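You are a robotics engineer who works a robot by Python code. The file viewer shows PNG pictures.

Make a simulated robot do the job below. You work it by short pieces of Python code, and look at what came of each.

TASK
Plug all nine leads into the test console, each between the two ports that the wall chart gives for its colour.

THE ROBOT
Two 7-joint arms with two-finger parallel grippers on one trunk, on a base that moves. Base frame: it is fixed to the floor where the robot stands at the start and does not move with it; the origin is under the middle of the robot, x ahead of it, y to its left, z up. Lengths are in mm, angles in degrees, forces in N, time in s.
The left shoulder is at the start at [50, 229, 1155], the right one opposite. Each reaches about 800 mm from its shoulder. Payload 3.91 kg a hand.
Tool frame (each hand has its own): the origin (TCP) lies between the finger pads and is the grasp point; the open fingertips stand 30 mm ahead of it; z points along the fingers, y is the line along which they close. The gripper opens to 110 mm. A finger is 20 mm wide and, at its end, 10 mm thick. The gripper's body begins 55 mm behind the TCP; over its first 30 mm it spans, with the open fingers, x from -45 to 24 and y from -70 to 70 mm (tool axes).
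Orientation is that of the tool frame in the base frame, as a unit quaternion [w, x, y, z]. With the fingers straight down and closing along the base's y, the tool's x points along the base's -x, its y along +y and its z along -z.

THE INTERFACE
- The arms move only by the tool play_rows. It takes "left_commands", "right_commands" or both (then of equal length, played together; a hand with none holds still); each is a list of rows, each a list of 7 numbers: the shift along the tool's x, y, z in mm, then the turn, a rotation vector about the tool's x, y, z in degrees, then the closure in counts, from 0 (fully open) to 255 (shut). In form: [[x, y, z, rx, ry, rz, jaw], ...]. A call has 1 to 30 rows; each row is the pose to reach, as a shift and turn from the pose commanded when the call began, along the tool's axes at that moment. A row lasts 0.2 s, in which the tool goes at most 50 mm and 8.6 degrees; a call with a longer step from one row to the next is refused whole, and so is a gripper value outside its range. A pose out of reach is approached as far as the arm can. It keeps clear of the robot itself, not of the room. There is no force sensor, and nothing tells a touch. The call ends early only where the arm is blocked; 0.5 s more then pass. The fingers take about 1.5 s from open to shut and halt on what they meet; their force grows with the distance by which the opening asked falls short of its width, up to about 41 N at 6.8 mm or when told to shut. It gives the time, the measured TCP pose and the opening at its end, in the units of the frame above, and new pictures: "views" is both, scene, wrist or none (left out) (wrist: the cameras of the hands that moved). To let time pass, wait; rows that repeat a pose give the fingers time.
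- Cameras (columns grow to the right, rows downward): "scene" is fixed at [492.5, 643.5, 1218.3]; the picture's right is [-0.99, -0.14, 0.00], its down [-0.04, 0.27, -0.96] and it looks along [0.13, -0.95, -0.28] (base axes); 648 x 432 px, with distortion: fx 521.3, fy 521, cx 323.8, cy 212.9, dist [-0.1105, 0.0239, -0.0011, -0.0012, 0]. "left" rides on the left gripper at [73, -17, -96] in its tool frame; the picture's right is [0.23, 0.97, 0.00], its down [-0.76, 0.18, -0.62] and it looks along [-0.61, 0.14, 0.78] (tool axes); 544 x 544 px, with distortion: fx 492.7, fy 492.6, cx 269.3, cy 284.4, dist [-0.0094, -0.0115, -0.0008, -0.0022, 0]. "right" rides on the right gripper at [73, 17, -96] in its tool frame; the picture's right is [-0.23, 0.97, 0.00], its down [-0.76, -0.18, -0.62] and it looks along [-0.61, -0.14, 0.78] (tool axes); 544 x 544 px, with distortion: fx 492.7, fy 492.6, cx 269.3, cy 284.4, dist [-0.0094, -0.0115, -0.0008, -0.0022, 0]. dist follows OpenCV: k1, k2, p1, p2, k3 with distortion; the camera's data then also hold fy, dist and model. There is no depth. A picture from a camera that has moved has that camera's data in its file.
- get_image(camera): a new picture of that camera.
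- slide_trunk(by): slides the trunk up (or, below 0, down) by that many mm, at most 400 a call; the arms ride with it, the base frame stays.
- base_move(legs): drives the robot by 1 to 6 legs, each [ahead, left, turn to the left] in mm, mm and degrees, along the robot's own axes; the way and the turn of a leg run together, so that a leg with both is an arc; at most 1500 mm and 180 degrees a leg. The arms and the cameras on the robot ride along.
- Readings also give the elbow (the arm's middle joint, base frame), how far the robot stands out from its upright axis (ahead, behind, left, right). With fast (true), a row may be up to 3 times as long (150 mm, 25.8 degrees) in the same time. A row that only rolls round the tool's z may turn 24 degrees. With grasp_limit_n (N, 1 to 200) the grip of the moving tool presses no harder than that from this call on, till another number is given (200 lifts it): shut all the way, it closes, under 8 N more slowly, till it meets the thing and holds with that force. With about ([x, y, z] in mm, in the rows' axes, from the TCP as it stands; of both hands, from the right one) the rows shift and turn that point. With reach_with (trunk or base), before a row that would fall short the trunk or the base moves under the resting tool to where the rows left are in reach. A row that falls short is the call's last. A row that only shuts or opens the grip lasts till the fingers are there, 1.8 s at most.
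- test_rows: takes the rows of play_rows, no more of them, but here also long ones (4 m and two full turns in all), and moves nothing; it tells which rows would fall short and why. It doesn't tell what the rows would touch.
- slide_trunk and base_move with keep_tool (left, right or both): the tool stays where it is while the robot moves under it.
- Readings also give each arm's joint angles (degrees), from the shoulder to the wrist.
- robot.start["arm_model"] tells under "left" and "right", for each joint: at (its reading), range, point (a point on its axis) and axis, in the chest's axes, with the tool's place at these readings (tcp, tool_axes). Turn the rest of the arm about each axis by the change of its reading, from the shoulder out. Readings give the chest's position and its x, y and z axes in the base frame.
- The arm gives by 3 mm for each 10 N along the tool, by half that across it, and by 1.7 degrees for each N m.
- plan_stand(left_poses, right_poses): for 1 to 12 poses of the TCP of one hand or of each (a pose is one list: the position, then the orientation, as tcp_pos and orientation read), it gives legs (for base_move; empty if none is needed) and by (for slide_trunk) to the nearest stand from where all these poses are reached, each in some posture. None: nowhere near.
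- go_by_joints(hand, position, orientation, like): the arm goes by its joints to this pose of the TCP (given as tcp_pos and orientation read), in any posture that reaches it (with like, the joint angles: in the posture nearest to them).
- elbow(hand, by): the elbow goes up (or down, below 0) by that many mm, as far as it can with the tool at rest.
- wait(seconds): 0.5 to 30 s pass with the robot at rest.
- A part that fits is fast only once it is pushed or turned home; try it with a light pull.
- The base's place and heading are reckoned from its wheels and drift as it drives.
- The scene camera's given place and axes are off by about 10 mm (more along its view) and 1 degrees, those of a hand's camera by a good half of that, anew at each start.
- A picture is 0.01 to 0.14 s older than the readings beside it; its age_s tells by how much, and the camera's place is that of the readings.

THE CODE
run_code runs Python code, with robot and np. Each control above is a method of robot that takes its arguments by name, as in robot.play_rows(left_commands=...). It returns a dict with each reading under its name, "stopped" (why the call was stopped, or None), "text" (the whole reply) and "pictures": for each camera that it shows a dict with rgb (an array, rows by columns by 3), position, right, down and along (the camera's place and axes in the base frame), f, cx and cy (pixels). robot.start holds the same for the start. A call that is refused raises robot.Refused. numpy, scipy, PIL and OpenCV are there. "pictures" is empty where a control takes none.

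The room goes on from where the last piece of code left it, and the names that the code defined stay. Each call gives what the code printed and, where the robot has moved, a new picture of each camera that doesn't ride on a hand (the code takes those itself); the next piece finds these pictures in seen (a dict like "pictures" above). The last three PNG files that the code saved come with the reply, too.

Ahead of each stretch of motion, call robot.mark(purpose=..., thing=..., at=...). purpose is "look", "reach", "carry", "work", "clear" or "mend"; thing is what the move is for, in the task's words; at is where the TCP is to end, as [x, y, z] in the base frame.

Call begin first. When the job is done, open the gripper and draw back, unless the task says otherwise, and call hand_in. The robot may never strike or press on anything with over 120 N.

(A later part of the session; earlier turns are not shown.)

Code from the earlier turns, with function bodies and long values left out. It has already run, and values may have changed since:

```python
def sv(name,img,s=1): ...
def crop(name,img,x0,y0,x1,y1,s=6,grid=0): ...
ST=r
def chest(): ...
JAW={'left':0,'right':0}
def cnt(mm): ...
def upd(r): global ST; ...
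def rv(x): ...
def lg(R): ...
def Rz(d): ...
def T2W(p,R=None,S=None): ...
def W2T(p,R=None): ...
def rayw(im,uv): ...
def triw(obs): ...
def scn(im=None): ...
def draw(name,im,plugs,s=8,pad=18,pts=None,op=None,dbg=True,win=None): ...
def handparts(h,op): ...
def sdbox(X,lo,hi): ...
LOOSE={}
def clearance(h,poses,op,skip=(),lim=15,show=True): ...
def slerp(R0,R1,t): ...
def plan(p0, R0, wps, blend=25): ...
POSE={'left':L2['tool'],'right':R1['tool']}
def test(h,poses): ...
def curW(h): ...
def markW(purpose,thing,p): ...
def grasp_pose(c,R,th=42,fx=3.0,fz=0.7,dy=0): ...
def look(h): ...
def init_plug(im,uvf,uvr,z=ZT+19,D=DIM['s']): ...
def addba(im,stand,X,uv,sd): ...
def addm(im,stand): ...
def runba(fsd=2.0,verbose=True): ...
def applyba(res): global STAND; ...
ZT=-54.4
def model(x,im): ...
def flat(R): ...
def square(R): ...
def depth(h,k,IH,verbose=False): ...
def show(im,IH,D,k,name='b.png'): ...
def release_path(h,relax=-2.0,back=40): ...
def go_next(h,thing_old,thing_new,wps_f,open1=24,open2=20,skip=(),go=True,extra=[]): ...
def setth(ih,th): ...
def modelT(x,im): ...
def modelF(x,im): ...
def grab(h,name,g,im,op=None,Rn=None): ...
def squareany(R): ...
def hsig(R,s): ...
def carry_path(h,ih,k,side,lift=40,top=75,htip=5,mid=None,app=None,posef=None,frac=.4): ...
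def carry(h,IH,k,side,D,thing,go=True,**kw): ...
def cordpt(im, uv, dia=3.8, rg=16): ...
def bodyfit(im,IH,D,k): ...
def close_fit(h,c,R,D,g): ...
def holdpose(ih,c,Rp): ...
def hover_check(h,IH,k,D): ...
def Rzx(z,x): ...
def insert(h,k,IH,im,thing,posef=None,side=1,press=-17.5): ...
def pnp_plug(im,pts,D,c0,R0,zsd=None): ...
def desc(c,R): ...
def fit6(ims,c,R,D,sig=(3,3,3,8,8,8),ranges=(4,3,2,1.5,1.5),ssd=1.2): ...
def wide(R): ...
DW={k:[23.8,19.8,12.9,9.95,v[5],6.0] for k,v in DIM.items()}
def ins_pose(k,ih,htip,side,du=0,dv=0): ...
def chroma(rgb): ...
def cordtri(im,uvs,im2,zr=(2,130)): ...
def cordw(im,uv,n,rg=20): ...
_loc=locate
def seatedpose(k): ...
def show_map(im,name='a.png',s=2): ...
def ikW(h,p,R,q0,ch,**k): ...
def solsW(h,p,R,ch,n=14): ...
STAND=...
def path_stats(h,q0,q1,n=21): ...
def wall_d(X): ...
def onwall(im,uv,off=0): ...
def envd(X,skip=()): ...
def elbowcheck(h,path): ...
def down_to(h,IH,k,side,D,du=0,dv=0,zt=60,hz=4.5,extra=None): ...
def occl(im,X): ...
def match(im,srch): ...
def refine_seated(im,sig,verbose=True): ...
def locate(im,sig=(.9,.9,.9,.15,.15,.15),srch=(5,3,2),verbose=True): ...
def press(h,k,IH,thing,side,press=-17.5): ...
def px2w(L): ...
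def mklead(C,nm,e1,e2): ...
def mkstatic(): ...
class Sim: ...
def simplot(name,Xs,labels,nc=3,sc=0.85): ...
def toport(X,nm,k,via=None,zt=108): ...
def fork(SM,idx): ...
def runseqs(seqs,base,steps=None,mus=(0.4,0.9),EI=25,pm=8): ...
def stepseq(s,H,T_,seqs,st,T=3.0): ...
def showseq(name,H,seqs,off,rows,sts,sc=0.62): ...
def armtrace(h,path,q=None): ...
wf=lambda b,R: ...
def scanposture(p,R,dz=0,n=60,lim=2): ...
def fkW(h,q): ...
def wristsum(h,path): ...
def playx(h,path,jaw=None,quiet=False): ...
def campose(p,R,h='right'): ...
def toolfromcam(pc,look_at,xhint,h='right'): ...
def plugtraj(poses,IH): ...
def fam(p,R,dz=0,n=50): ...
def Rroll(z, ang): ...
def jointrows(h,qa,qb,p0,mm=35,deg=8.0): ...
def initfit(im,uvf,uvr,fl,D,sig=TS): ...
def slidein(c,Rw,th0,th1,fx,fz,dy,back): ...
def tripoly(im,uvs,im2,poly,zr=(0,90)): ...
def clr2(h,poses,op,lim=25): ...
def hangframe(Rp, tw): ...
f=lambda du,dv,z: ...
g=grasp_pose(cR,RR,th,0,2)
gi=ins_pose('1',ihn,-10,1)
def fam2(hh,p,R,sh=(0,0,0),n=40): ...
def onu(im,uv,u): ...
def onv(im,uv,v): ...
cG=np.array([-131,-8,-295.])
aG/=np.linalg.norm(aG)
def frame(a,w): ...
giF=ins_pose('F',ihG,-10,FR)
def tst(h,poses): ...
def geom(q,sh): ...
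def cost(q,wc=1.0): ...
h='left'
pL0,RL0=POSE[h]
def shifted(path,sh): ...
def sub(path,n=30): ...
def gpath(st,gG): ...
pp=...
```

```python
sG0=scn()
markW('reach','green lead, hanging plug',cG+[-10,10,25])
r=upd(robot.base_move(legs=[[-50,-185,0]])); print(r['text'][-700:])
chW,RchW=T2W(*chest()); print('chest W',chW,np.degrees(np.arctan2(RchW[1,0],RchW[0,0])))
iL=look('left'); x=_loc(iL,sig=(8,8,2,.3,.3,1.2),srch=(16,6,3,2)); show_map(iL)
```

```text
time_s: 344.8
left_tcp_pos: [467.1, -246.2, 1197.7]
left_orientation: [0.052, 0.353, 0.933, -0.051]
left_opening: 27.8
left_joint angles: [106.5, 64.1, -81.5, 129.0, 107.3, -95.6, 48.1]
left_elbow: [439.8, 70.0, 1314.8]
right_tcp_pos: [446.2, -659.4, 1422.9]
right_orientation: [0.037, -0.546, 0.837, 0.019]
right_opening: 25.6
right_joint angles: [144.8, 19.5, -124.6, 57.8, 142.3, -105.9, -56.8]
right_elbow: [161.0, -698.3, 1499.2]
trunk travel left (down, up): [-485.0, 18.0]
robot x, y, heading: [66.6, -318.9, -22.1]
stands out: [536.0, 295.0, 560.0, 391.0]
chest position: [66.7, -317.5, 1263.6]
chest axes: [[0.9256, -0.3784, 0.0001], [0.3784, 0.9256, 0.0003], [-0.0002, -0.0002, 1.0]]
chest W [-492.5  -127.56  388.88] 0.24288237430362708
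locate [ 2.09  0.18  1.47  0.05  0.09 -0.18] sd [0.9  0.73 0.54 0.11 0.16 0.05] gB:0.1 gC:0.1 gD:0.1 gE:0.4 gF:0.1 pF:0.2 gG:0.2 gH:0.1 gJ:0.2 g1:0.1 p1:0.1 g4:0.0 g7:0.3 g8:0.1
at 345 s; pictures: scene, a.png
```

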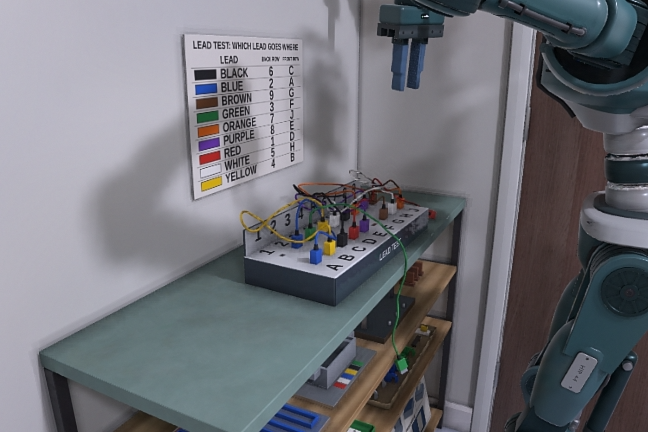

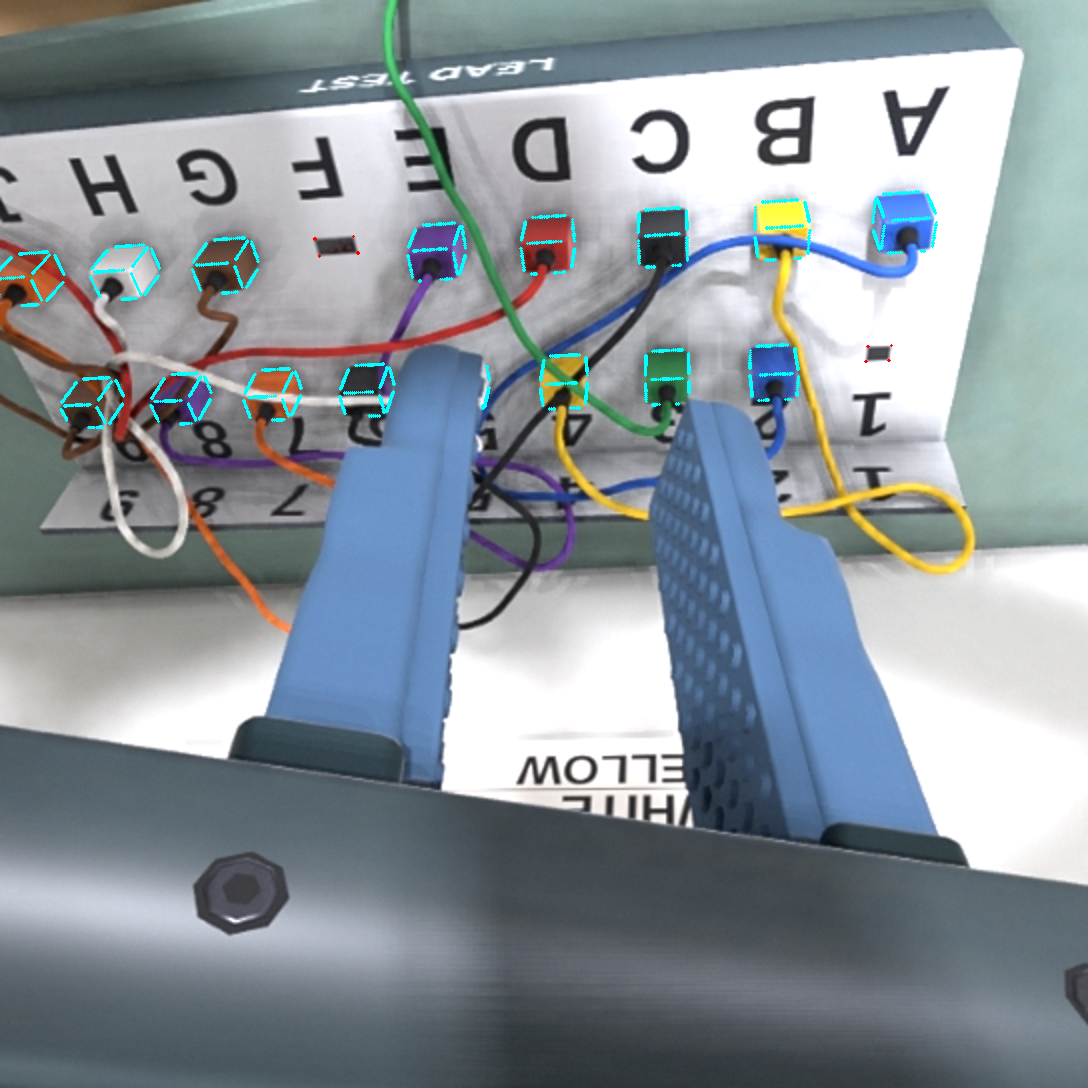

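```python
ir=look('right'); xr=_loc(ir,sig=(5,5,1.5,.2,.2,.5),srch=(10,4,2))
p0=iL['tool0'][0]; Tp0=W2T(p0); d=np.array([2.1,0.3,0.0]); dl=-0.12
STAND_old=STAND.copy(); S3_=STAND[3]-dl; STAND=np.r_[Tp0-Rz(S3_)@(p0+d),S3_]; print(STAND_old,STAND)
iL=look('left'); locate(iL); ir=look('right'); locate(ir)
POSE['left']=iL['tool']; POSE['right']=curW('right')
crop('a.png',np.clip(iL['rgb']*1.15,0,255).astype(np.uint8),0,110,150,290,7,grid=10)
crop('b.png',np.clip(ir['rgb']*1.3,0,255).astype(np.uint8),220,0,420,200,6,grid=10)
```

```text
locate [ 0.96 -1.34  0.96  0.11  0.02 -0.14] sd [1.8  1.36 1.12 0.14 0.17 0.1 ] gD:0.2 gE:0.1 gF:0.2 pF:0.1 gG:0.1 gH:0.0 gJ:0.1 g1:0.0 p1:0.4 g2:0.1 g3:0.1 g6:0.1 g8:0.1 g9:0.2
[ 673.93 -147.79  874.72   -0.63] [ 672.02 -147.76  874.72   -0.51]
locate [-0.24  0.05  1.18  0.02  0.03 -0.07] sd [0.53 0.5  0.38 0.07 0.09 0.04] gB:0.1 gC:0.1 gD:0.1 gE:0.4 gF:0.1 pF:0.2 gG:0.2 gH:0.1 gJ:0.2 g1:0.2 p1:0.2 g4:0.0 g7:0.5 g8:0.2
locate [-0.11 -0.46  0.63  0.04  0.04 -0.02] sd [0.77 0.72 0.77 0.07 0.08 0.08] gD:0.3 gE:0.1 gF:0.2 pF:0.1 gG:0.1 gH:0.1 gJ:0.2 g1:0.3 p1:0.2 g2:0.3 g3:0.3 g6:0.2 g8:0.1 g9:0.3
at 345 s; pictures: a.png, b.png
```

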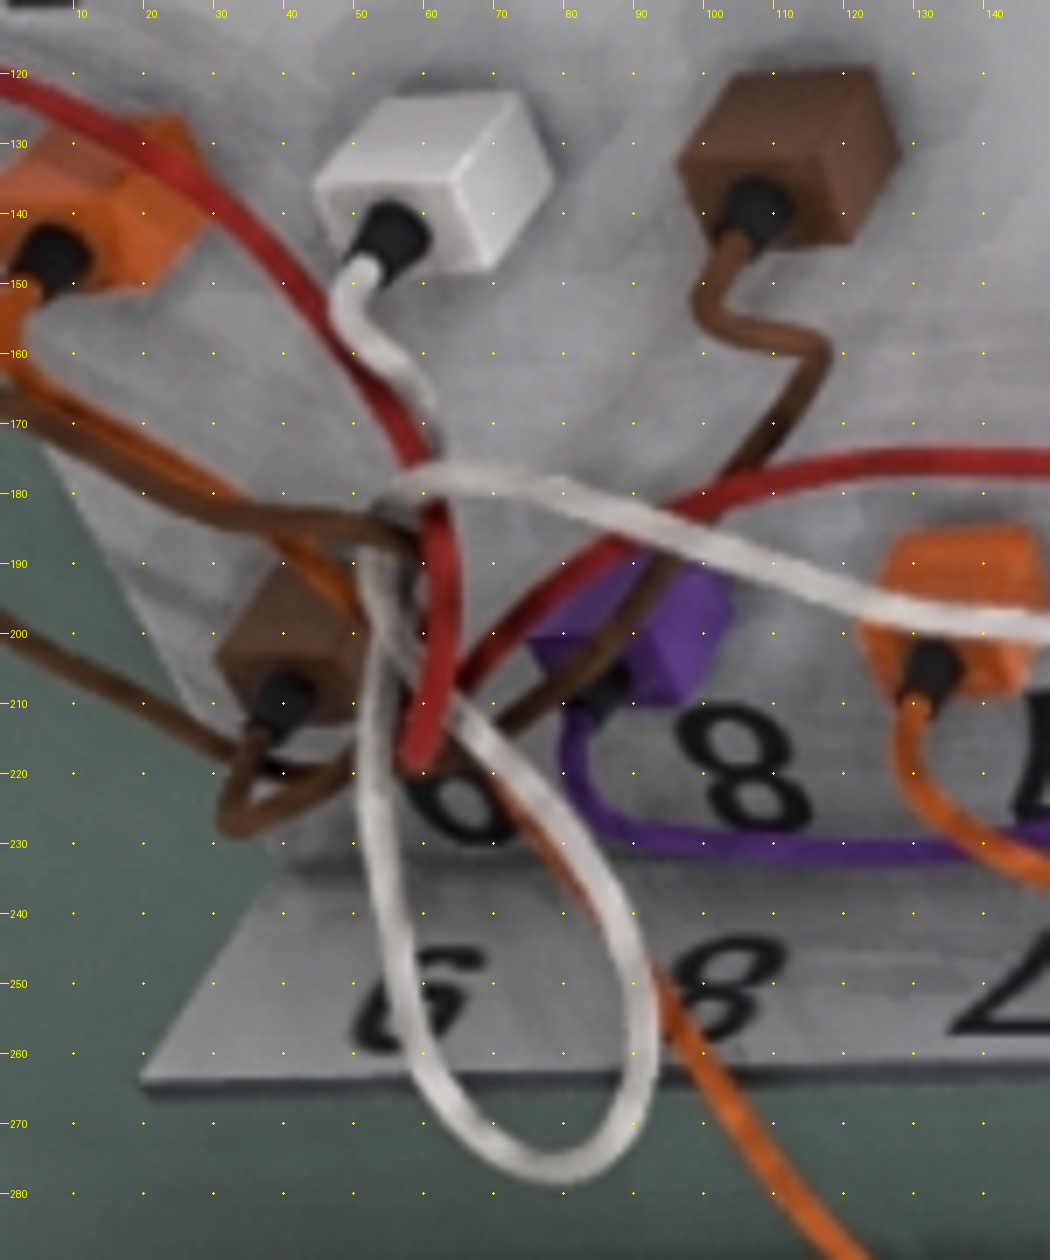

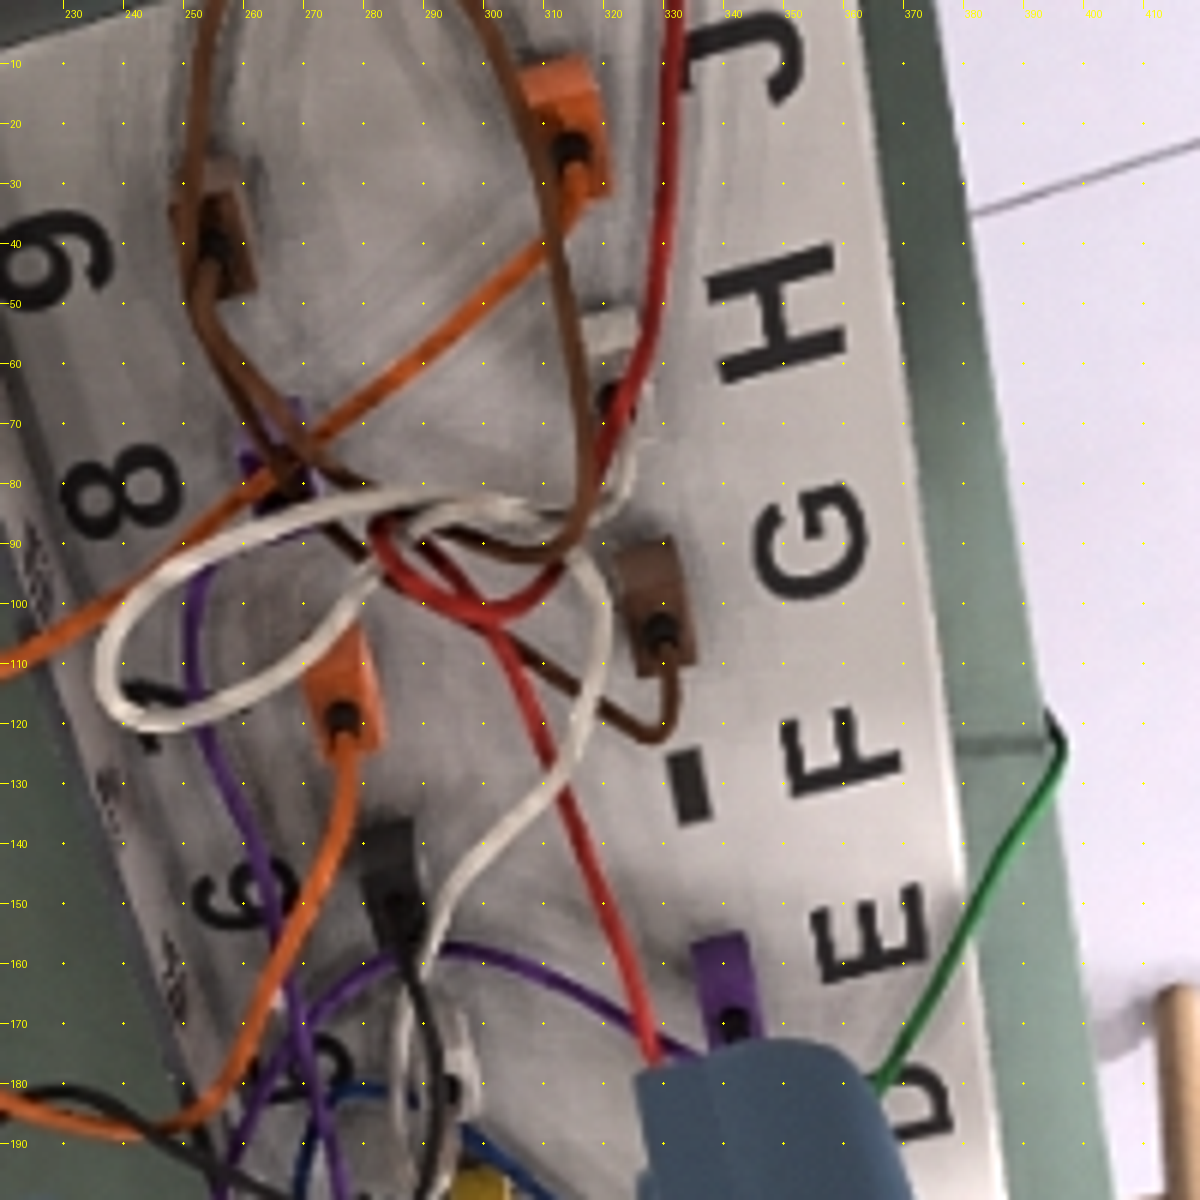

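```python
h='left'; p0,R0=POSE[h]
RG=frame(aG,(np.cos(np.radians(162)),np.sin(np.radians(162)),0)); gG=grasp_pose(cG,RG,46,1,2); xh=gG[1][:,0]*[1,1,0]
pv=gG[0]+[-42,14,52]
path=plan(p0,R0,[(np.array([-168,55,100.]),Rzx((-0.02,0,-1),xh),42,40),(np.array([-196,35,-30.]),Rzx((0.12,-0.05,-1),xh),42,40),(pv,gG[1],36)])
clr2(h,path,30,lim=60); wristsum(h,path); r=test(h,path); print(len(path),pv,JAW[h])
pc,Rc=campose(pv,gG[1],'left'); Y=(np.array([cG,[-125,-5,-256]])-pc)@Rc; print(pc.round(),(Y[:,:2]/Y[:,2:]*492+[269,284]).round().tolist())
if 'every row' in r['text']:
    markW('reach','green lead, hanging plug',gG[0])
    playx(h,path,cnt(34)); im=look(h); sv('a.png',np.clip(im['rgb']*1.2,0,255).astype(np.uint8),2); s_=scn(); crop('b.png',np.clip(s_['rgb']*1.4,0,255).astype(np.uint8),340,220,540,432,5)
```

```text
clear2 {'tips-table': (32.7, 13), 'body-table': (34.0, 10), 'fing-table': (40.9, 13)}
q5 -16..102 q6 -92..-34 q7 51..102 q3 -114..-85 q4 85..134 maxstep 13 err 0.1 elbow-wall 752 fore 541 [  31.   36. -106.   85.  -16.  -34.  102.]
test: every row is in reach
14 [-188.33   14.9  -217.79] 190
[-297.   40. -169.] [[277.0, 165.0], [262.0, 253.0]]
left at [-186.4   13.8 -217.6] err [ 2.  -1.1  0.2] [-0.1 -0.1  0.1] open 33.7 q [  30   36 -104   84  -15  -33  100] elb [-313.  269.  159.] chz 1263.5 t 348.5
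at 349 s; pictures: scene, a.png, b.png
```

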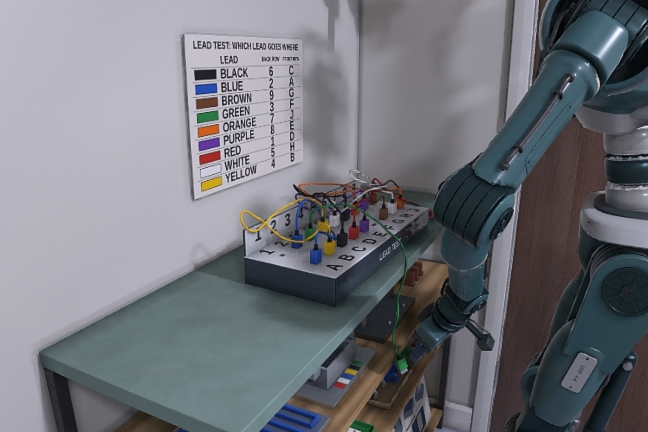

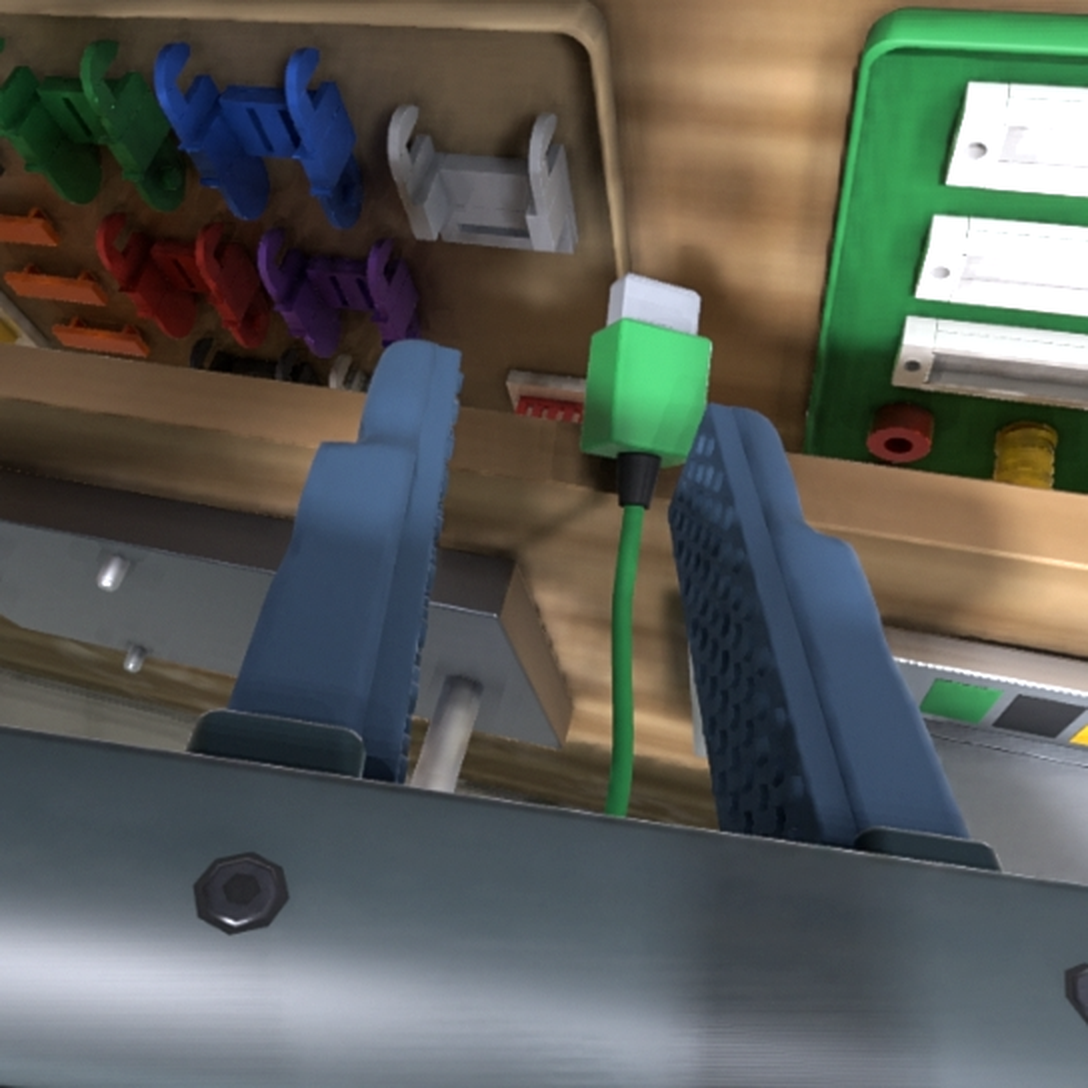

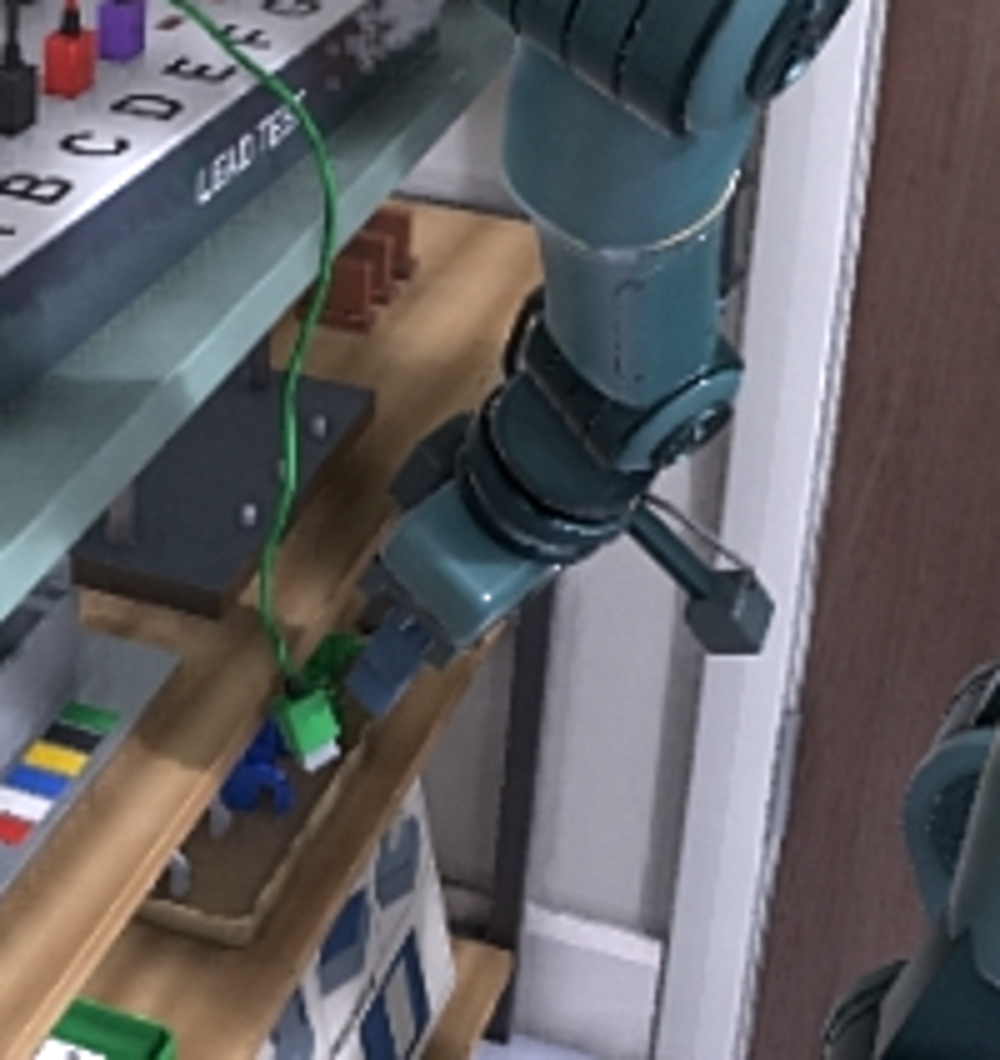

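```python
crop('a.png',np.clip(im['rgb']*1.2,0,255).astype(np.uint8),270,125,380,265,8,grid=10)
print(triw([(im,(319,240)),(s_,(398.5,357))]), triw([(im,(329,147)),(s_,(404,371))]))
# shelf edge: intersect planes from both cameras
a,b=(25,205),(500,277)
def rr(im,uv):
    r=rayw(im,uv); return r[1] if isinstance(r,tuple) else r
n1=np.cross(rr(im,(20,206)),rr(im,(520,282)))
for uv in [(365,388),(380,365),(395,341)]:
    d=rr(s_,uv); t=((im['pc']-s_['pc'])@n1)/(d@n1); print('shelf top edge?',(s_['pc']+d*t).round())
crop('b.png',np.clip(s_['rgb']*1.5,0,255).astype(np.uint8),350,325,430,405,12,grid=5)
```

```text
(array([-126.95,    9.96, -265.03]), [1.9, 0.3]) (array([-139.9 ,    6.13, -299.02]), [0.2, 0.0])
shelf top edge? [-106.  132. -274.]
shelf top edge? [ -99.   43. -275.]
shelf top edge? [ -89.  -66. -277.]
at 349 s; pictures: a.png, b.png
```

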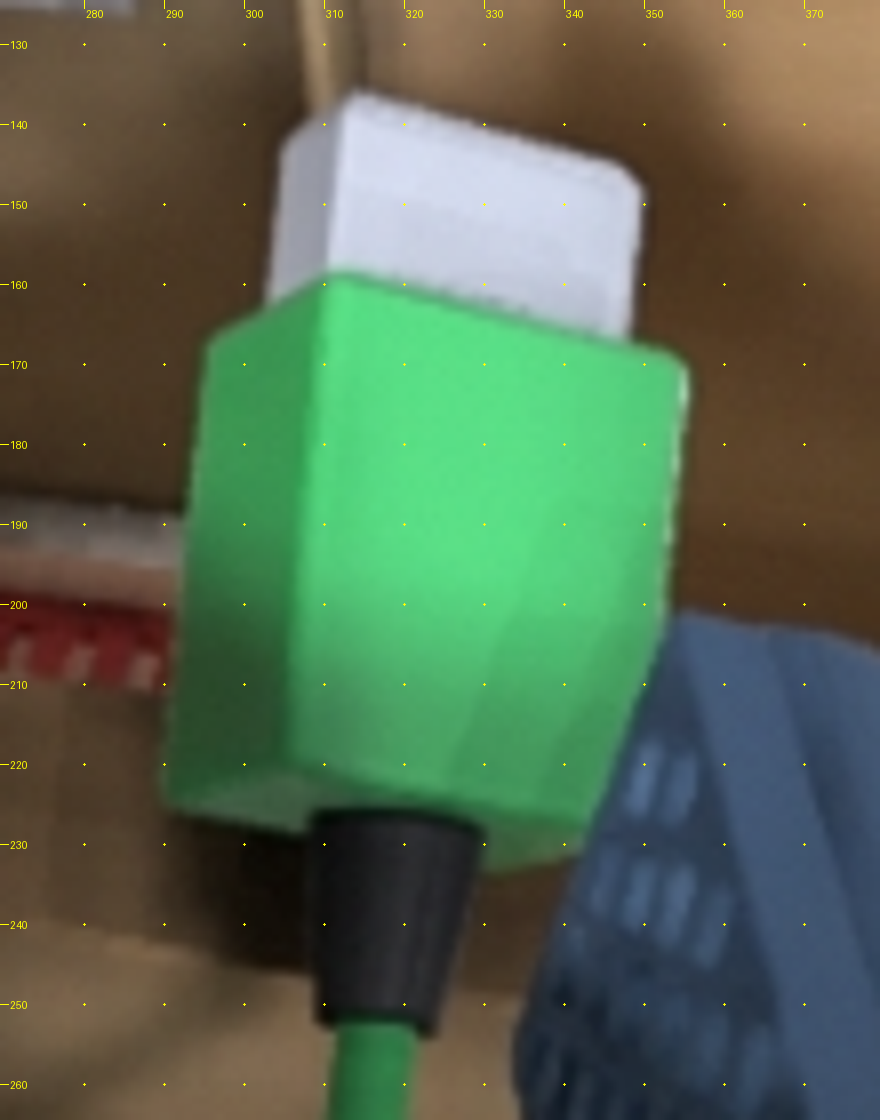

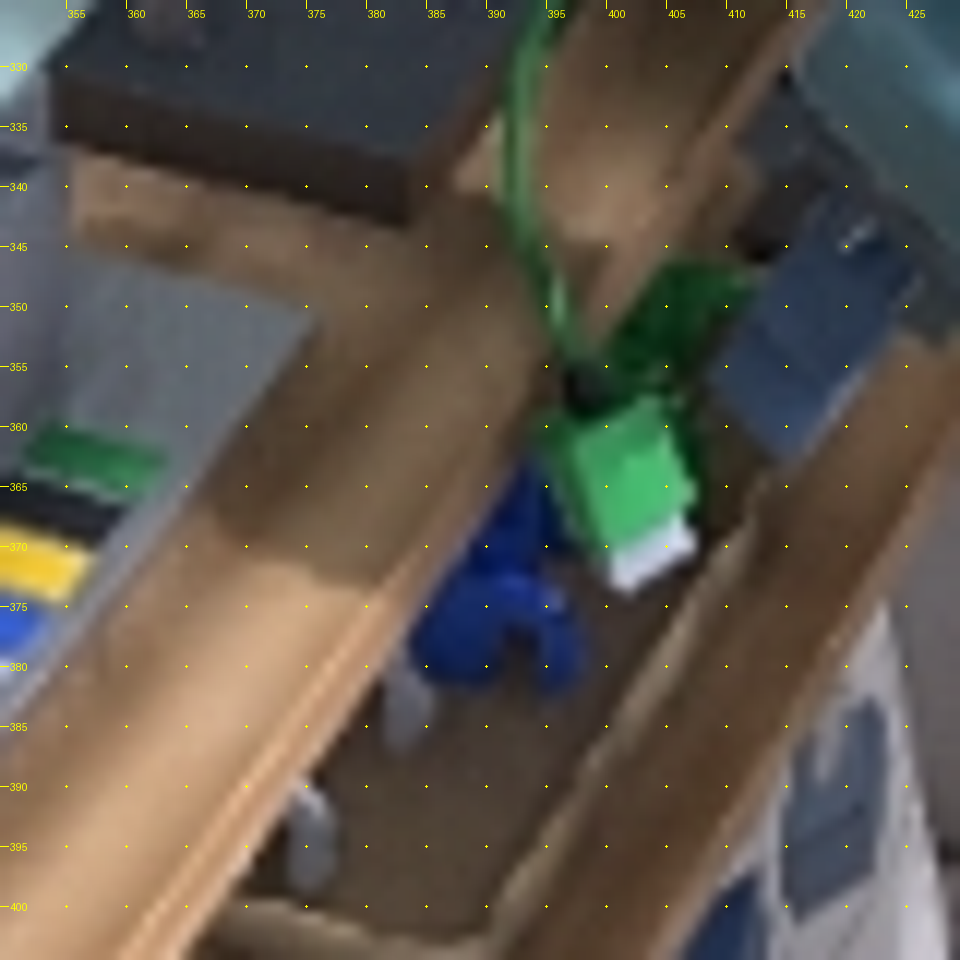

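```python
Dg=DW['l']
a0=np.array([-139.9,6.1,-299])-np.array([-127,10,-265]); a0/=np.linalg.norm(a0)
c,R=pnp_plug(im,[((1,1,1),(310,158.5)),((1,-1,1),(356,169)),((-1,1,1),(306,220)),((1,1,-1),(295.5,167)),((-1,1,-1),(290,225)),((-1,-1,-1),(331,234))],Dg,np.array([-133,8,-282.]),frame(a0,(-0.8,0.6,0)),zsd=4)
print(desc(c,R))
c,R,_=fit6([im,s_],c,R,Dg); print('w azimuth',np.degrees(np.arctan2(R[1,2],R[0,2])),R.round(2))
draw('a.png',im,[(c,R,Dg)],pad=30)
def edge3(imA_,uvA,imB_,uvB):
    n=np.cross(rr(imA_,uvA[0]),rr(imA_,uvA[1])); out=[]
    for uv in uvB:
        d=rr(imB_,uv); out.append((imB_['pc']+d*((imA_['pc']-imB_['pc'])@n)/(d@n)).round().tolist())
    return out
print('top',edge3(im,[(20,207),(520,283)],s_,[(361,400),(380,375),(402,346)]))
print('low',edge3(im,[(20,175),(520,243)],s_,[(368,399),(383,377),(394,360)]))
crop('b.png',np.clip(im['rgb']*1.4,0,255).astype(np.uint8),0,150,544,320,2,grid=20)
```

```text
pnp res 1.2
c [-132.4    7.5 -280.3] axis [-0.33 -0.12 -0.94] yaw -160.7 nose-down 69.4 y-tilt 54.3
c [-133.7    7.8 -279.3] axis [-0.37 -0.11 -0.92] yaw -163.9 nose-down 67.6 y-tilt 49.4 sd [0.53 0.12 0.39 0.55 0.75 0.49] scene off [ 1.4   0.88 -0.57] rms 0.28
w azimuth 144.4547639848687 [[-0.37 -0.49 -0.79]
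 [-0.11 -0.82  0.56]
 [-0.92  0.29  0.25]]
top [[-119.0, 177.0, -269.0], [-119.0, 89.0, -266.0], [-120.0, -28.0, -261.0]]
low [[-121.0, 149.0, -284.0], [-118.0, 69.0, -283.0], [-113.0, -1.0, -284.0]]
at 349 s; pictures: a.png, b.png
```

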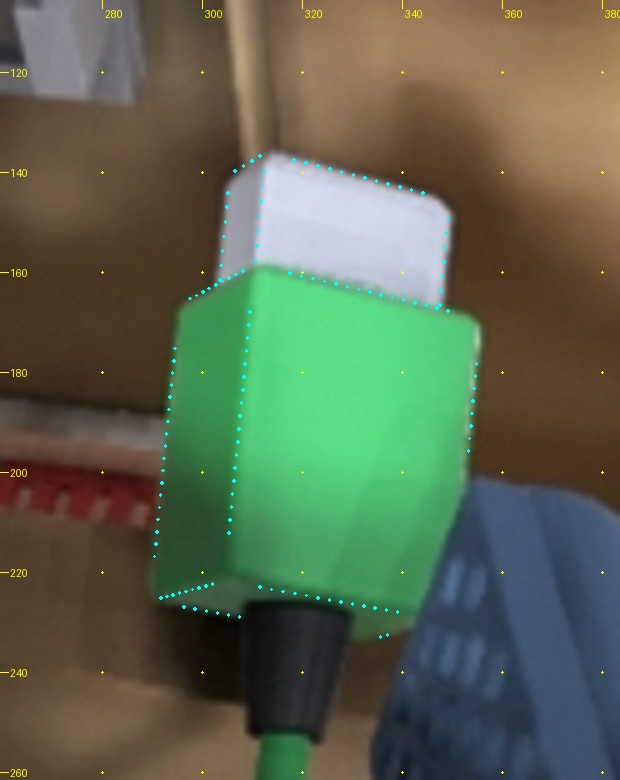

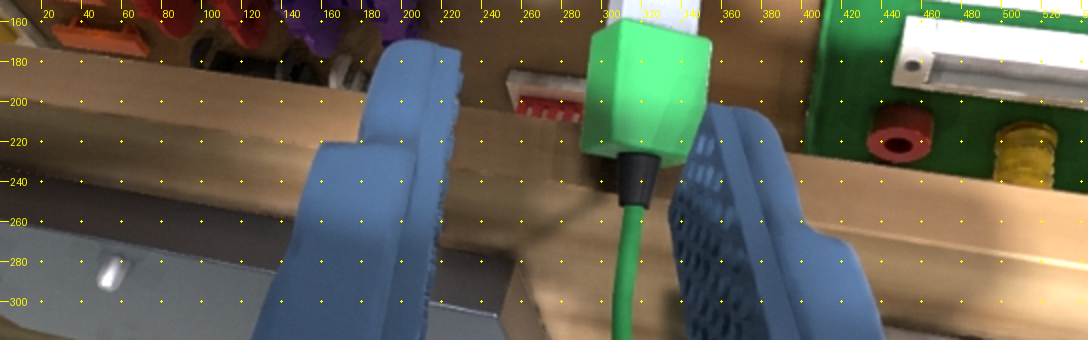

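```python
cGr,RGr=c,R
def clr3(h,poses,op):
    hp=handparts(h,op);best={}
    for i,(p,R_) in enumerate(poses):
        for n,X in hp.items():
            Y=p+X@R_.T; Z=Y.copy(); Z[:,0]=Y[:,0]+0.046*Y[:,1]
            for kk,v in (('top',sdbox(Z,(-126,-560,-90),(400,700,ZT))),('shelf',sdbox(Z,(-120.5,-560,-285),(400,700,-261))),('items',sdbox(Z,(-85,-560,-262),(400,700,-90))),('shelf2',sdbox(Z,(-122,-560,-480),(400,700,-400)))):
                m=v.min()
                if m<best.get((n,kk),(25,))[0]: best[(n,kk)]=(round(float(m),1),i)
    return {a+'-'+b:v for (a,b),v in sorted(best.items(),key=lambda t:t[1])}
for tw in (0,12,20,27):
    for sg in (1,-1):
        Rt=RGr@rv([sg*tw,0,0]); az=np.degrees(np.arctan2(Rt[1,2],Rt[0,2]))%360
        if az<144: continue
        for th in (44,52):
            g_=grasp_pose(cGr,Rt,th,2,3); print(sg*tw,round(az),th,g_[1][:,2].round(2),clr3(h,[g_],29))
```

```text
0 144 44 [ 0.28 -0.47 -0.84] {'tips-shelf': (-4.4, 0), 'fing-shelf': (-1.9, 0), 'wrist-top': (18.7, 0), 'body-items': (24.8, 0)}
0 144 52 [ 0.4  -0.51 -0.76] {'tips-shelf': (-3.8, 0), 'fing-shelf': (1.1, 0)}
0 144 44 [ 0.28 -0.47 -0.84] {'tips-shelf': (-4.4, 0), 'fing-shelf': (-1.9, 0), 'wrist-top': (18.7, 0), 'body-items': (24.8, 0)}
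0 144 52 [ 0.4  -0.51 -0.76] {'tips-shelf': (-3.8, 0), 'fing-shelf': (1.1, 0)}
-12 156 44 [ 0.34 -0.34 -0.88] {'tips-shelf': (-1.5, 0), 'fing-shelf': (4.1, 0)}
-12 156 52 [ 0.46 -0.36 -0.81] {'tips-shelf': (-0.9, 0), 'fing-shelf': (7.6, 0)}
-20 165 44 [ 0.37 -0.25 -0.9 ] {'tips-shelf': (1.4, 0), 'fing-shelf': (8.4, 0)}
-20 165 52 [ 0.49 -0.26 -0.83] {'tips-shelf': (1.9, 0), 'fing-shelf': (12.0, 0)}
-27 172 44 [ 0.38 -0.17 -0.91] {'tips-shelf': (4.0, 0), 'fing-shelf': (12.3, 0)}
-27 172 52 [ 0.5  -0.17 -0.85] {'tips-shelf': (4.6, 0), 'fing-shelf': (15.9, 0)}
at 349 s; pictures: none, as the robot has not moved
```

```python
for tw,th,fx,fz,dy in ((-15,48,1.5,3.8,4.2),(-17,48,2,3.8,4.2),(-17,46,2.3,3.8,4.2),(-19,48,2,3.8,4.0)):
    Rt=RGr@rv([tw,0,0]); g_=grasp_pose(cGr,Rt,th,fx,fz,dy); print(tw,th,clr3(h,[g_],34),clr3(h,[g_],19))
Rt=RGr@rv([-17,0,0]); gG=grasp_pose(cGr,Rt,47,2,3.8,4.2)
POSE[h]=curW(h); print(POSE[h][0]-im['tool'][0])
pre=(gG[0]+Rt[:,2]*17-Rt[:,0]*9,gG[1])
path=plan(*POSE[h],[(*pre,16)])
LOOSE['G']=(cGr,RGr,Dg); print(clearance(h,path+plan(*pre,[(*gG,4)]),34,show=False,lim=12).items().__class__, {k_:v for k_,v in clearance(h,path+plan(*pre,[(*gG,4)]),34,show=False,lim=12).items() if k_[1]=='G'})
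print(clr3(h,path+[gG],34)); r=test(h,path+[gG]); wristsum(h,path+[gG]); print(pre[0],gG[0])
if 'every row' in r['text']:
    playx(h,path); im=look(h); s_=scn()
    c,R,_=fit6([im,s_],cGr,RGr,Dg); draw('a.png',im,[(c,R,Dg)],pad=60,s=5); crop('b.png',np.clip(s_['rgb']*1.5,0,255).astype(np.uint8),360,300,470,400,9)
```

```text
-15 48 {'tips-shelf': (0.9, 0), 'fing-shelf': (8.7, 0)} {'tips-shelf': (3.2, 0), 'fing-shelf': (11.4, 0)}
-17 48 {'tips-shelf': (1.7, 0), 'fing-shelf': (9.9, 0)} {'tips-shelf': (3.9, 0), 'fing-shelf': (12.3, 0)}
-17 46 {'tips-shelf': (1.7, 0), 'fing-shelf': (9.0, 0)} {'tips-shelf': (3.8, 0), 'fing-shelf': (11.5, 0)}
-19 48 {'tips-shelf': (2.4, 0), 'fing-shelf': (10.9, 0)} {'tips-shelf': (4.3, 0), 'fing-shelf': (13.1, 0)}
[0.18 0.35 0.16]
<class 'dict_items'> {('tips', 'G'): (1.5, 7)}
{'tips-shelf': (1.7, 3), 'fing-shelf': (9.4, 3)}
test: every row is in reach
q5 -13..-9 q6 -31..-23 q7 101..102 q3 -104..-103 q4 70..82 maxstep 6 err 0.0 elbow-wall 720 fore 563 [  32.   30. -103.   70.   -9.  -23.  102.]
[-163.02   19.49 -239.31] [-151.05   13.45 -253.1 ]
left at [-164.8   19.8 -240.5] err [-1.8  0.3 -1.2] [-0.1  0.1 -0.2] open 33.7 q [  32   33 -105   75  -11  -26  104] elb [-303.  255.  157.] chz 1263.7 t 350.1
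c [-134.1    8.  -279.4] axis [-0.36 -0.11 -0.93] yaw -163.4 nose-down 68.1 y-tilt 49.9 sd [0.37 0.1  0.27 0.49 0.57 0.34] scene off [ 0.82  0.63 -0.48] rms 0.30
at 350 s; pictures: scene, a.png, b.png
```

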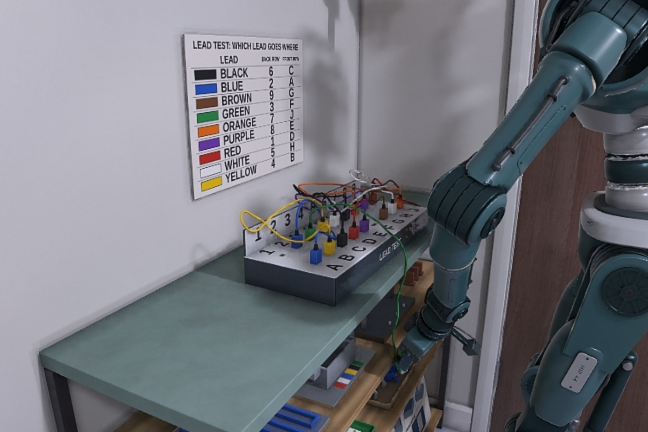

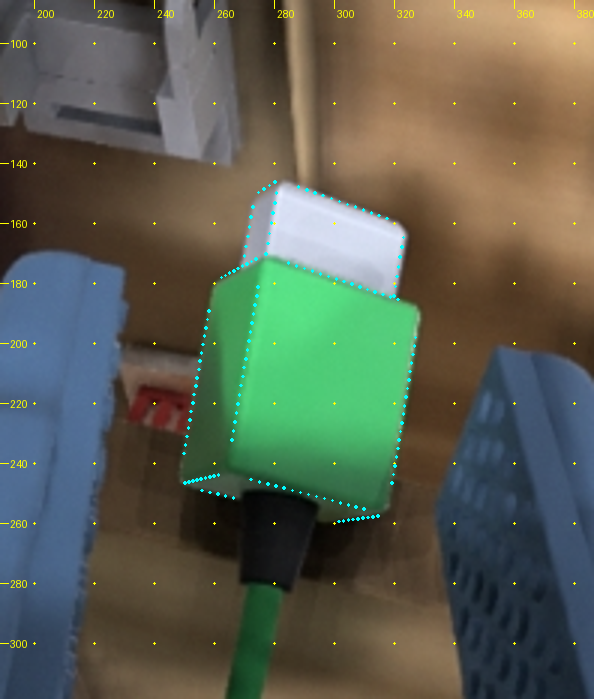

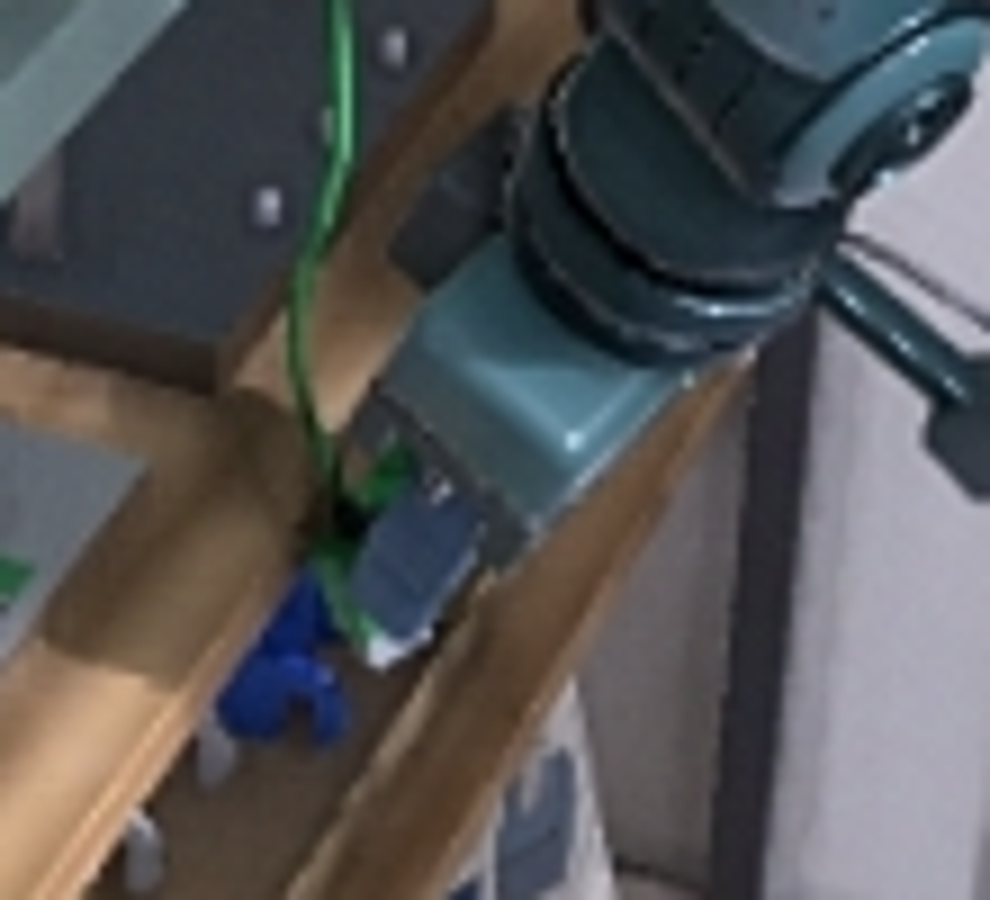

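```python
cGr,RGr=c,R; LOOSE['G']=(cGr,RGr,Dg)
Rt=RGr@rv([-17,0,0]); gG=grasp_pose(cGr,Rt,47,2,3.6,4.0)
POSE[h]=im['tool']; path=plan(*POSE[h],[(*gG,7)]); print(clr3(h,path,34))
playx(h,path); im=look(h)
c,R,_=fit6([im],cGr,RGr,Dg,sig=(1,1,1,4,4,4)); draw('a.png',im,[(c,R,Dg)],pad=60,s=5)
pt,Rt_=im['tool']; tipc=pt+30*Rt_[:,2]; print('fingertip in plug frame',(tipc-c)@Rt,'mismatch',lg(Rt.T@R).round(1),clr3(h,[im['tool']],34))
```

```text
{'tips-shelf': (1.8, 2), 'fing-shelf': (9.8, 2)}
left at [-151.9   13.1 -253.7] err [-0.4 -0.7 -0.3] [0.3 0.2 0.3] open 33.7 q [  32   30 -104   69  -11  -24  104] elb [-297.  236.  149.] chz 1263.7 t 351.1
c [-133.8    7.9 -279.6] axis [-0.35 -0.11 -0.93] yaw -163.3 nose-down 68.6 y-tilt 50.0 sd [0.27 0.07 0.19 0.45 0.46 0.28] scene off [0. 0. 0.] rms 0.37
fingertip in plug frame [2.16 4.65 3.5 ] mismatch [17.   0.3 -0.3] {'tips-shelf': (1.9, 0), 'fing-shelf': (9.8, 0)}
at 351 s; pictures: scene, a.png
```

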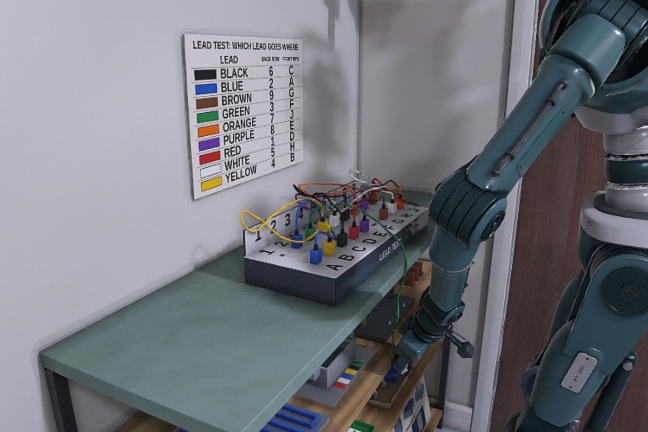

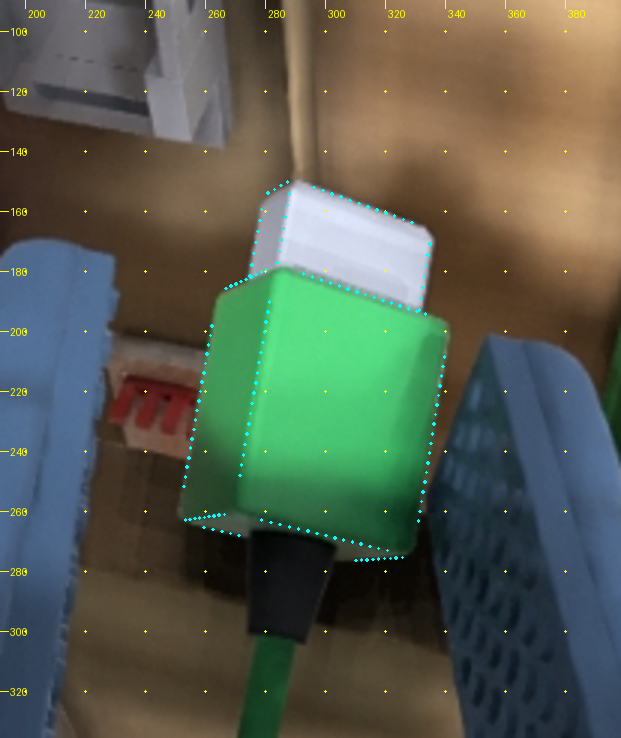

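```python
D=Dg
im2,IH=close_fit(h,c,Rt,D,im['tool']); print('opening',ST[h+'_opening']); sv('a.png',np.clip(im2['rgb']*1.2,0,255).astype(np.uint8),2)
```

```text
left at [-152.3   12.9 -253.7] err [-0.8 -0.8 -0.3] [0.3 0.2 0.3] open 18.8 q [  32   30 -104   70  -11  -24  104] elb [-297.  236.  149.] chz 1263.7 t 351.9
nominal [-3.98  0.05 31.1 ]
inhand corr [ 0.29  0.2  -2.55 -0.1   1.31 -0.02] sd [0.18 0.15 0.57 0.48 0.68 0.39] rms 0.47 | centre [-5.52 -0.15 33.16] tip [10.19 -0.14 48.57] theta 45.6
opening 18.8
at 352 s; pictures: scene, b.png, a.png
```

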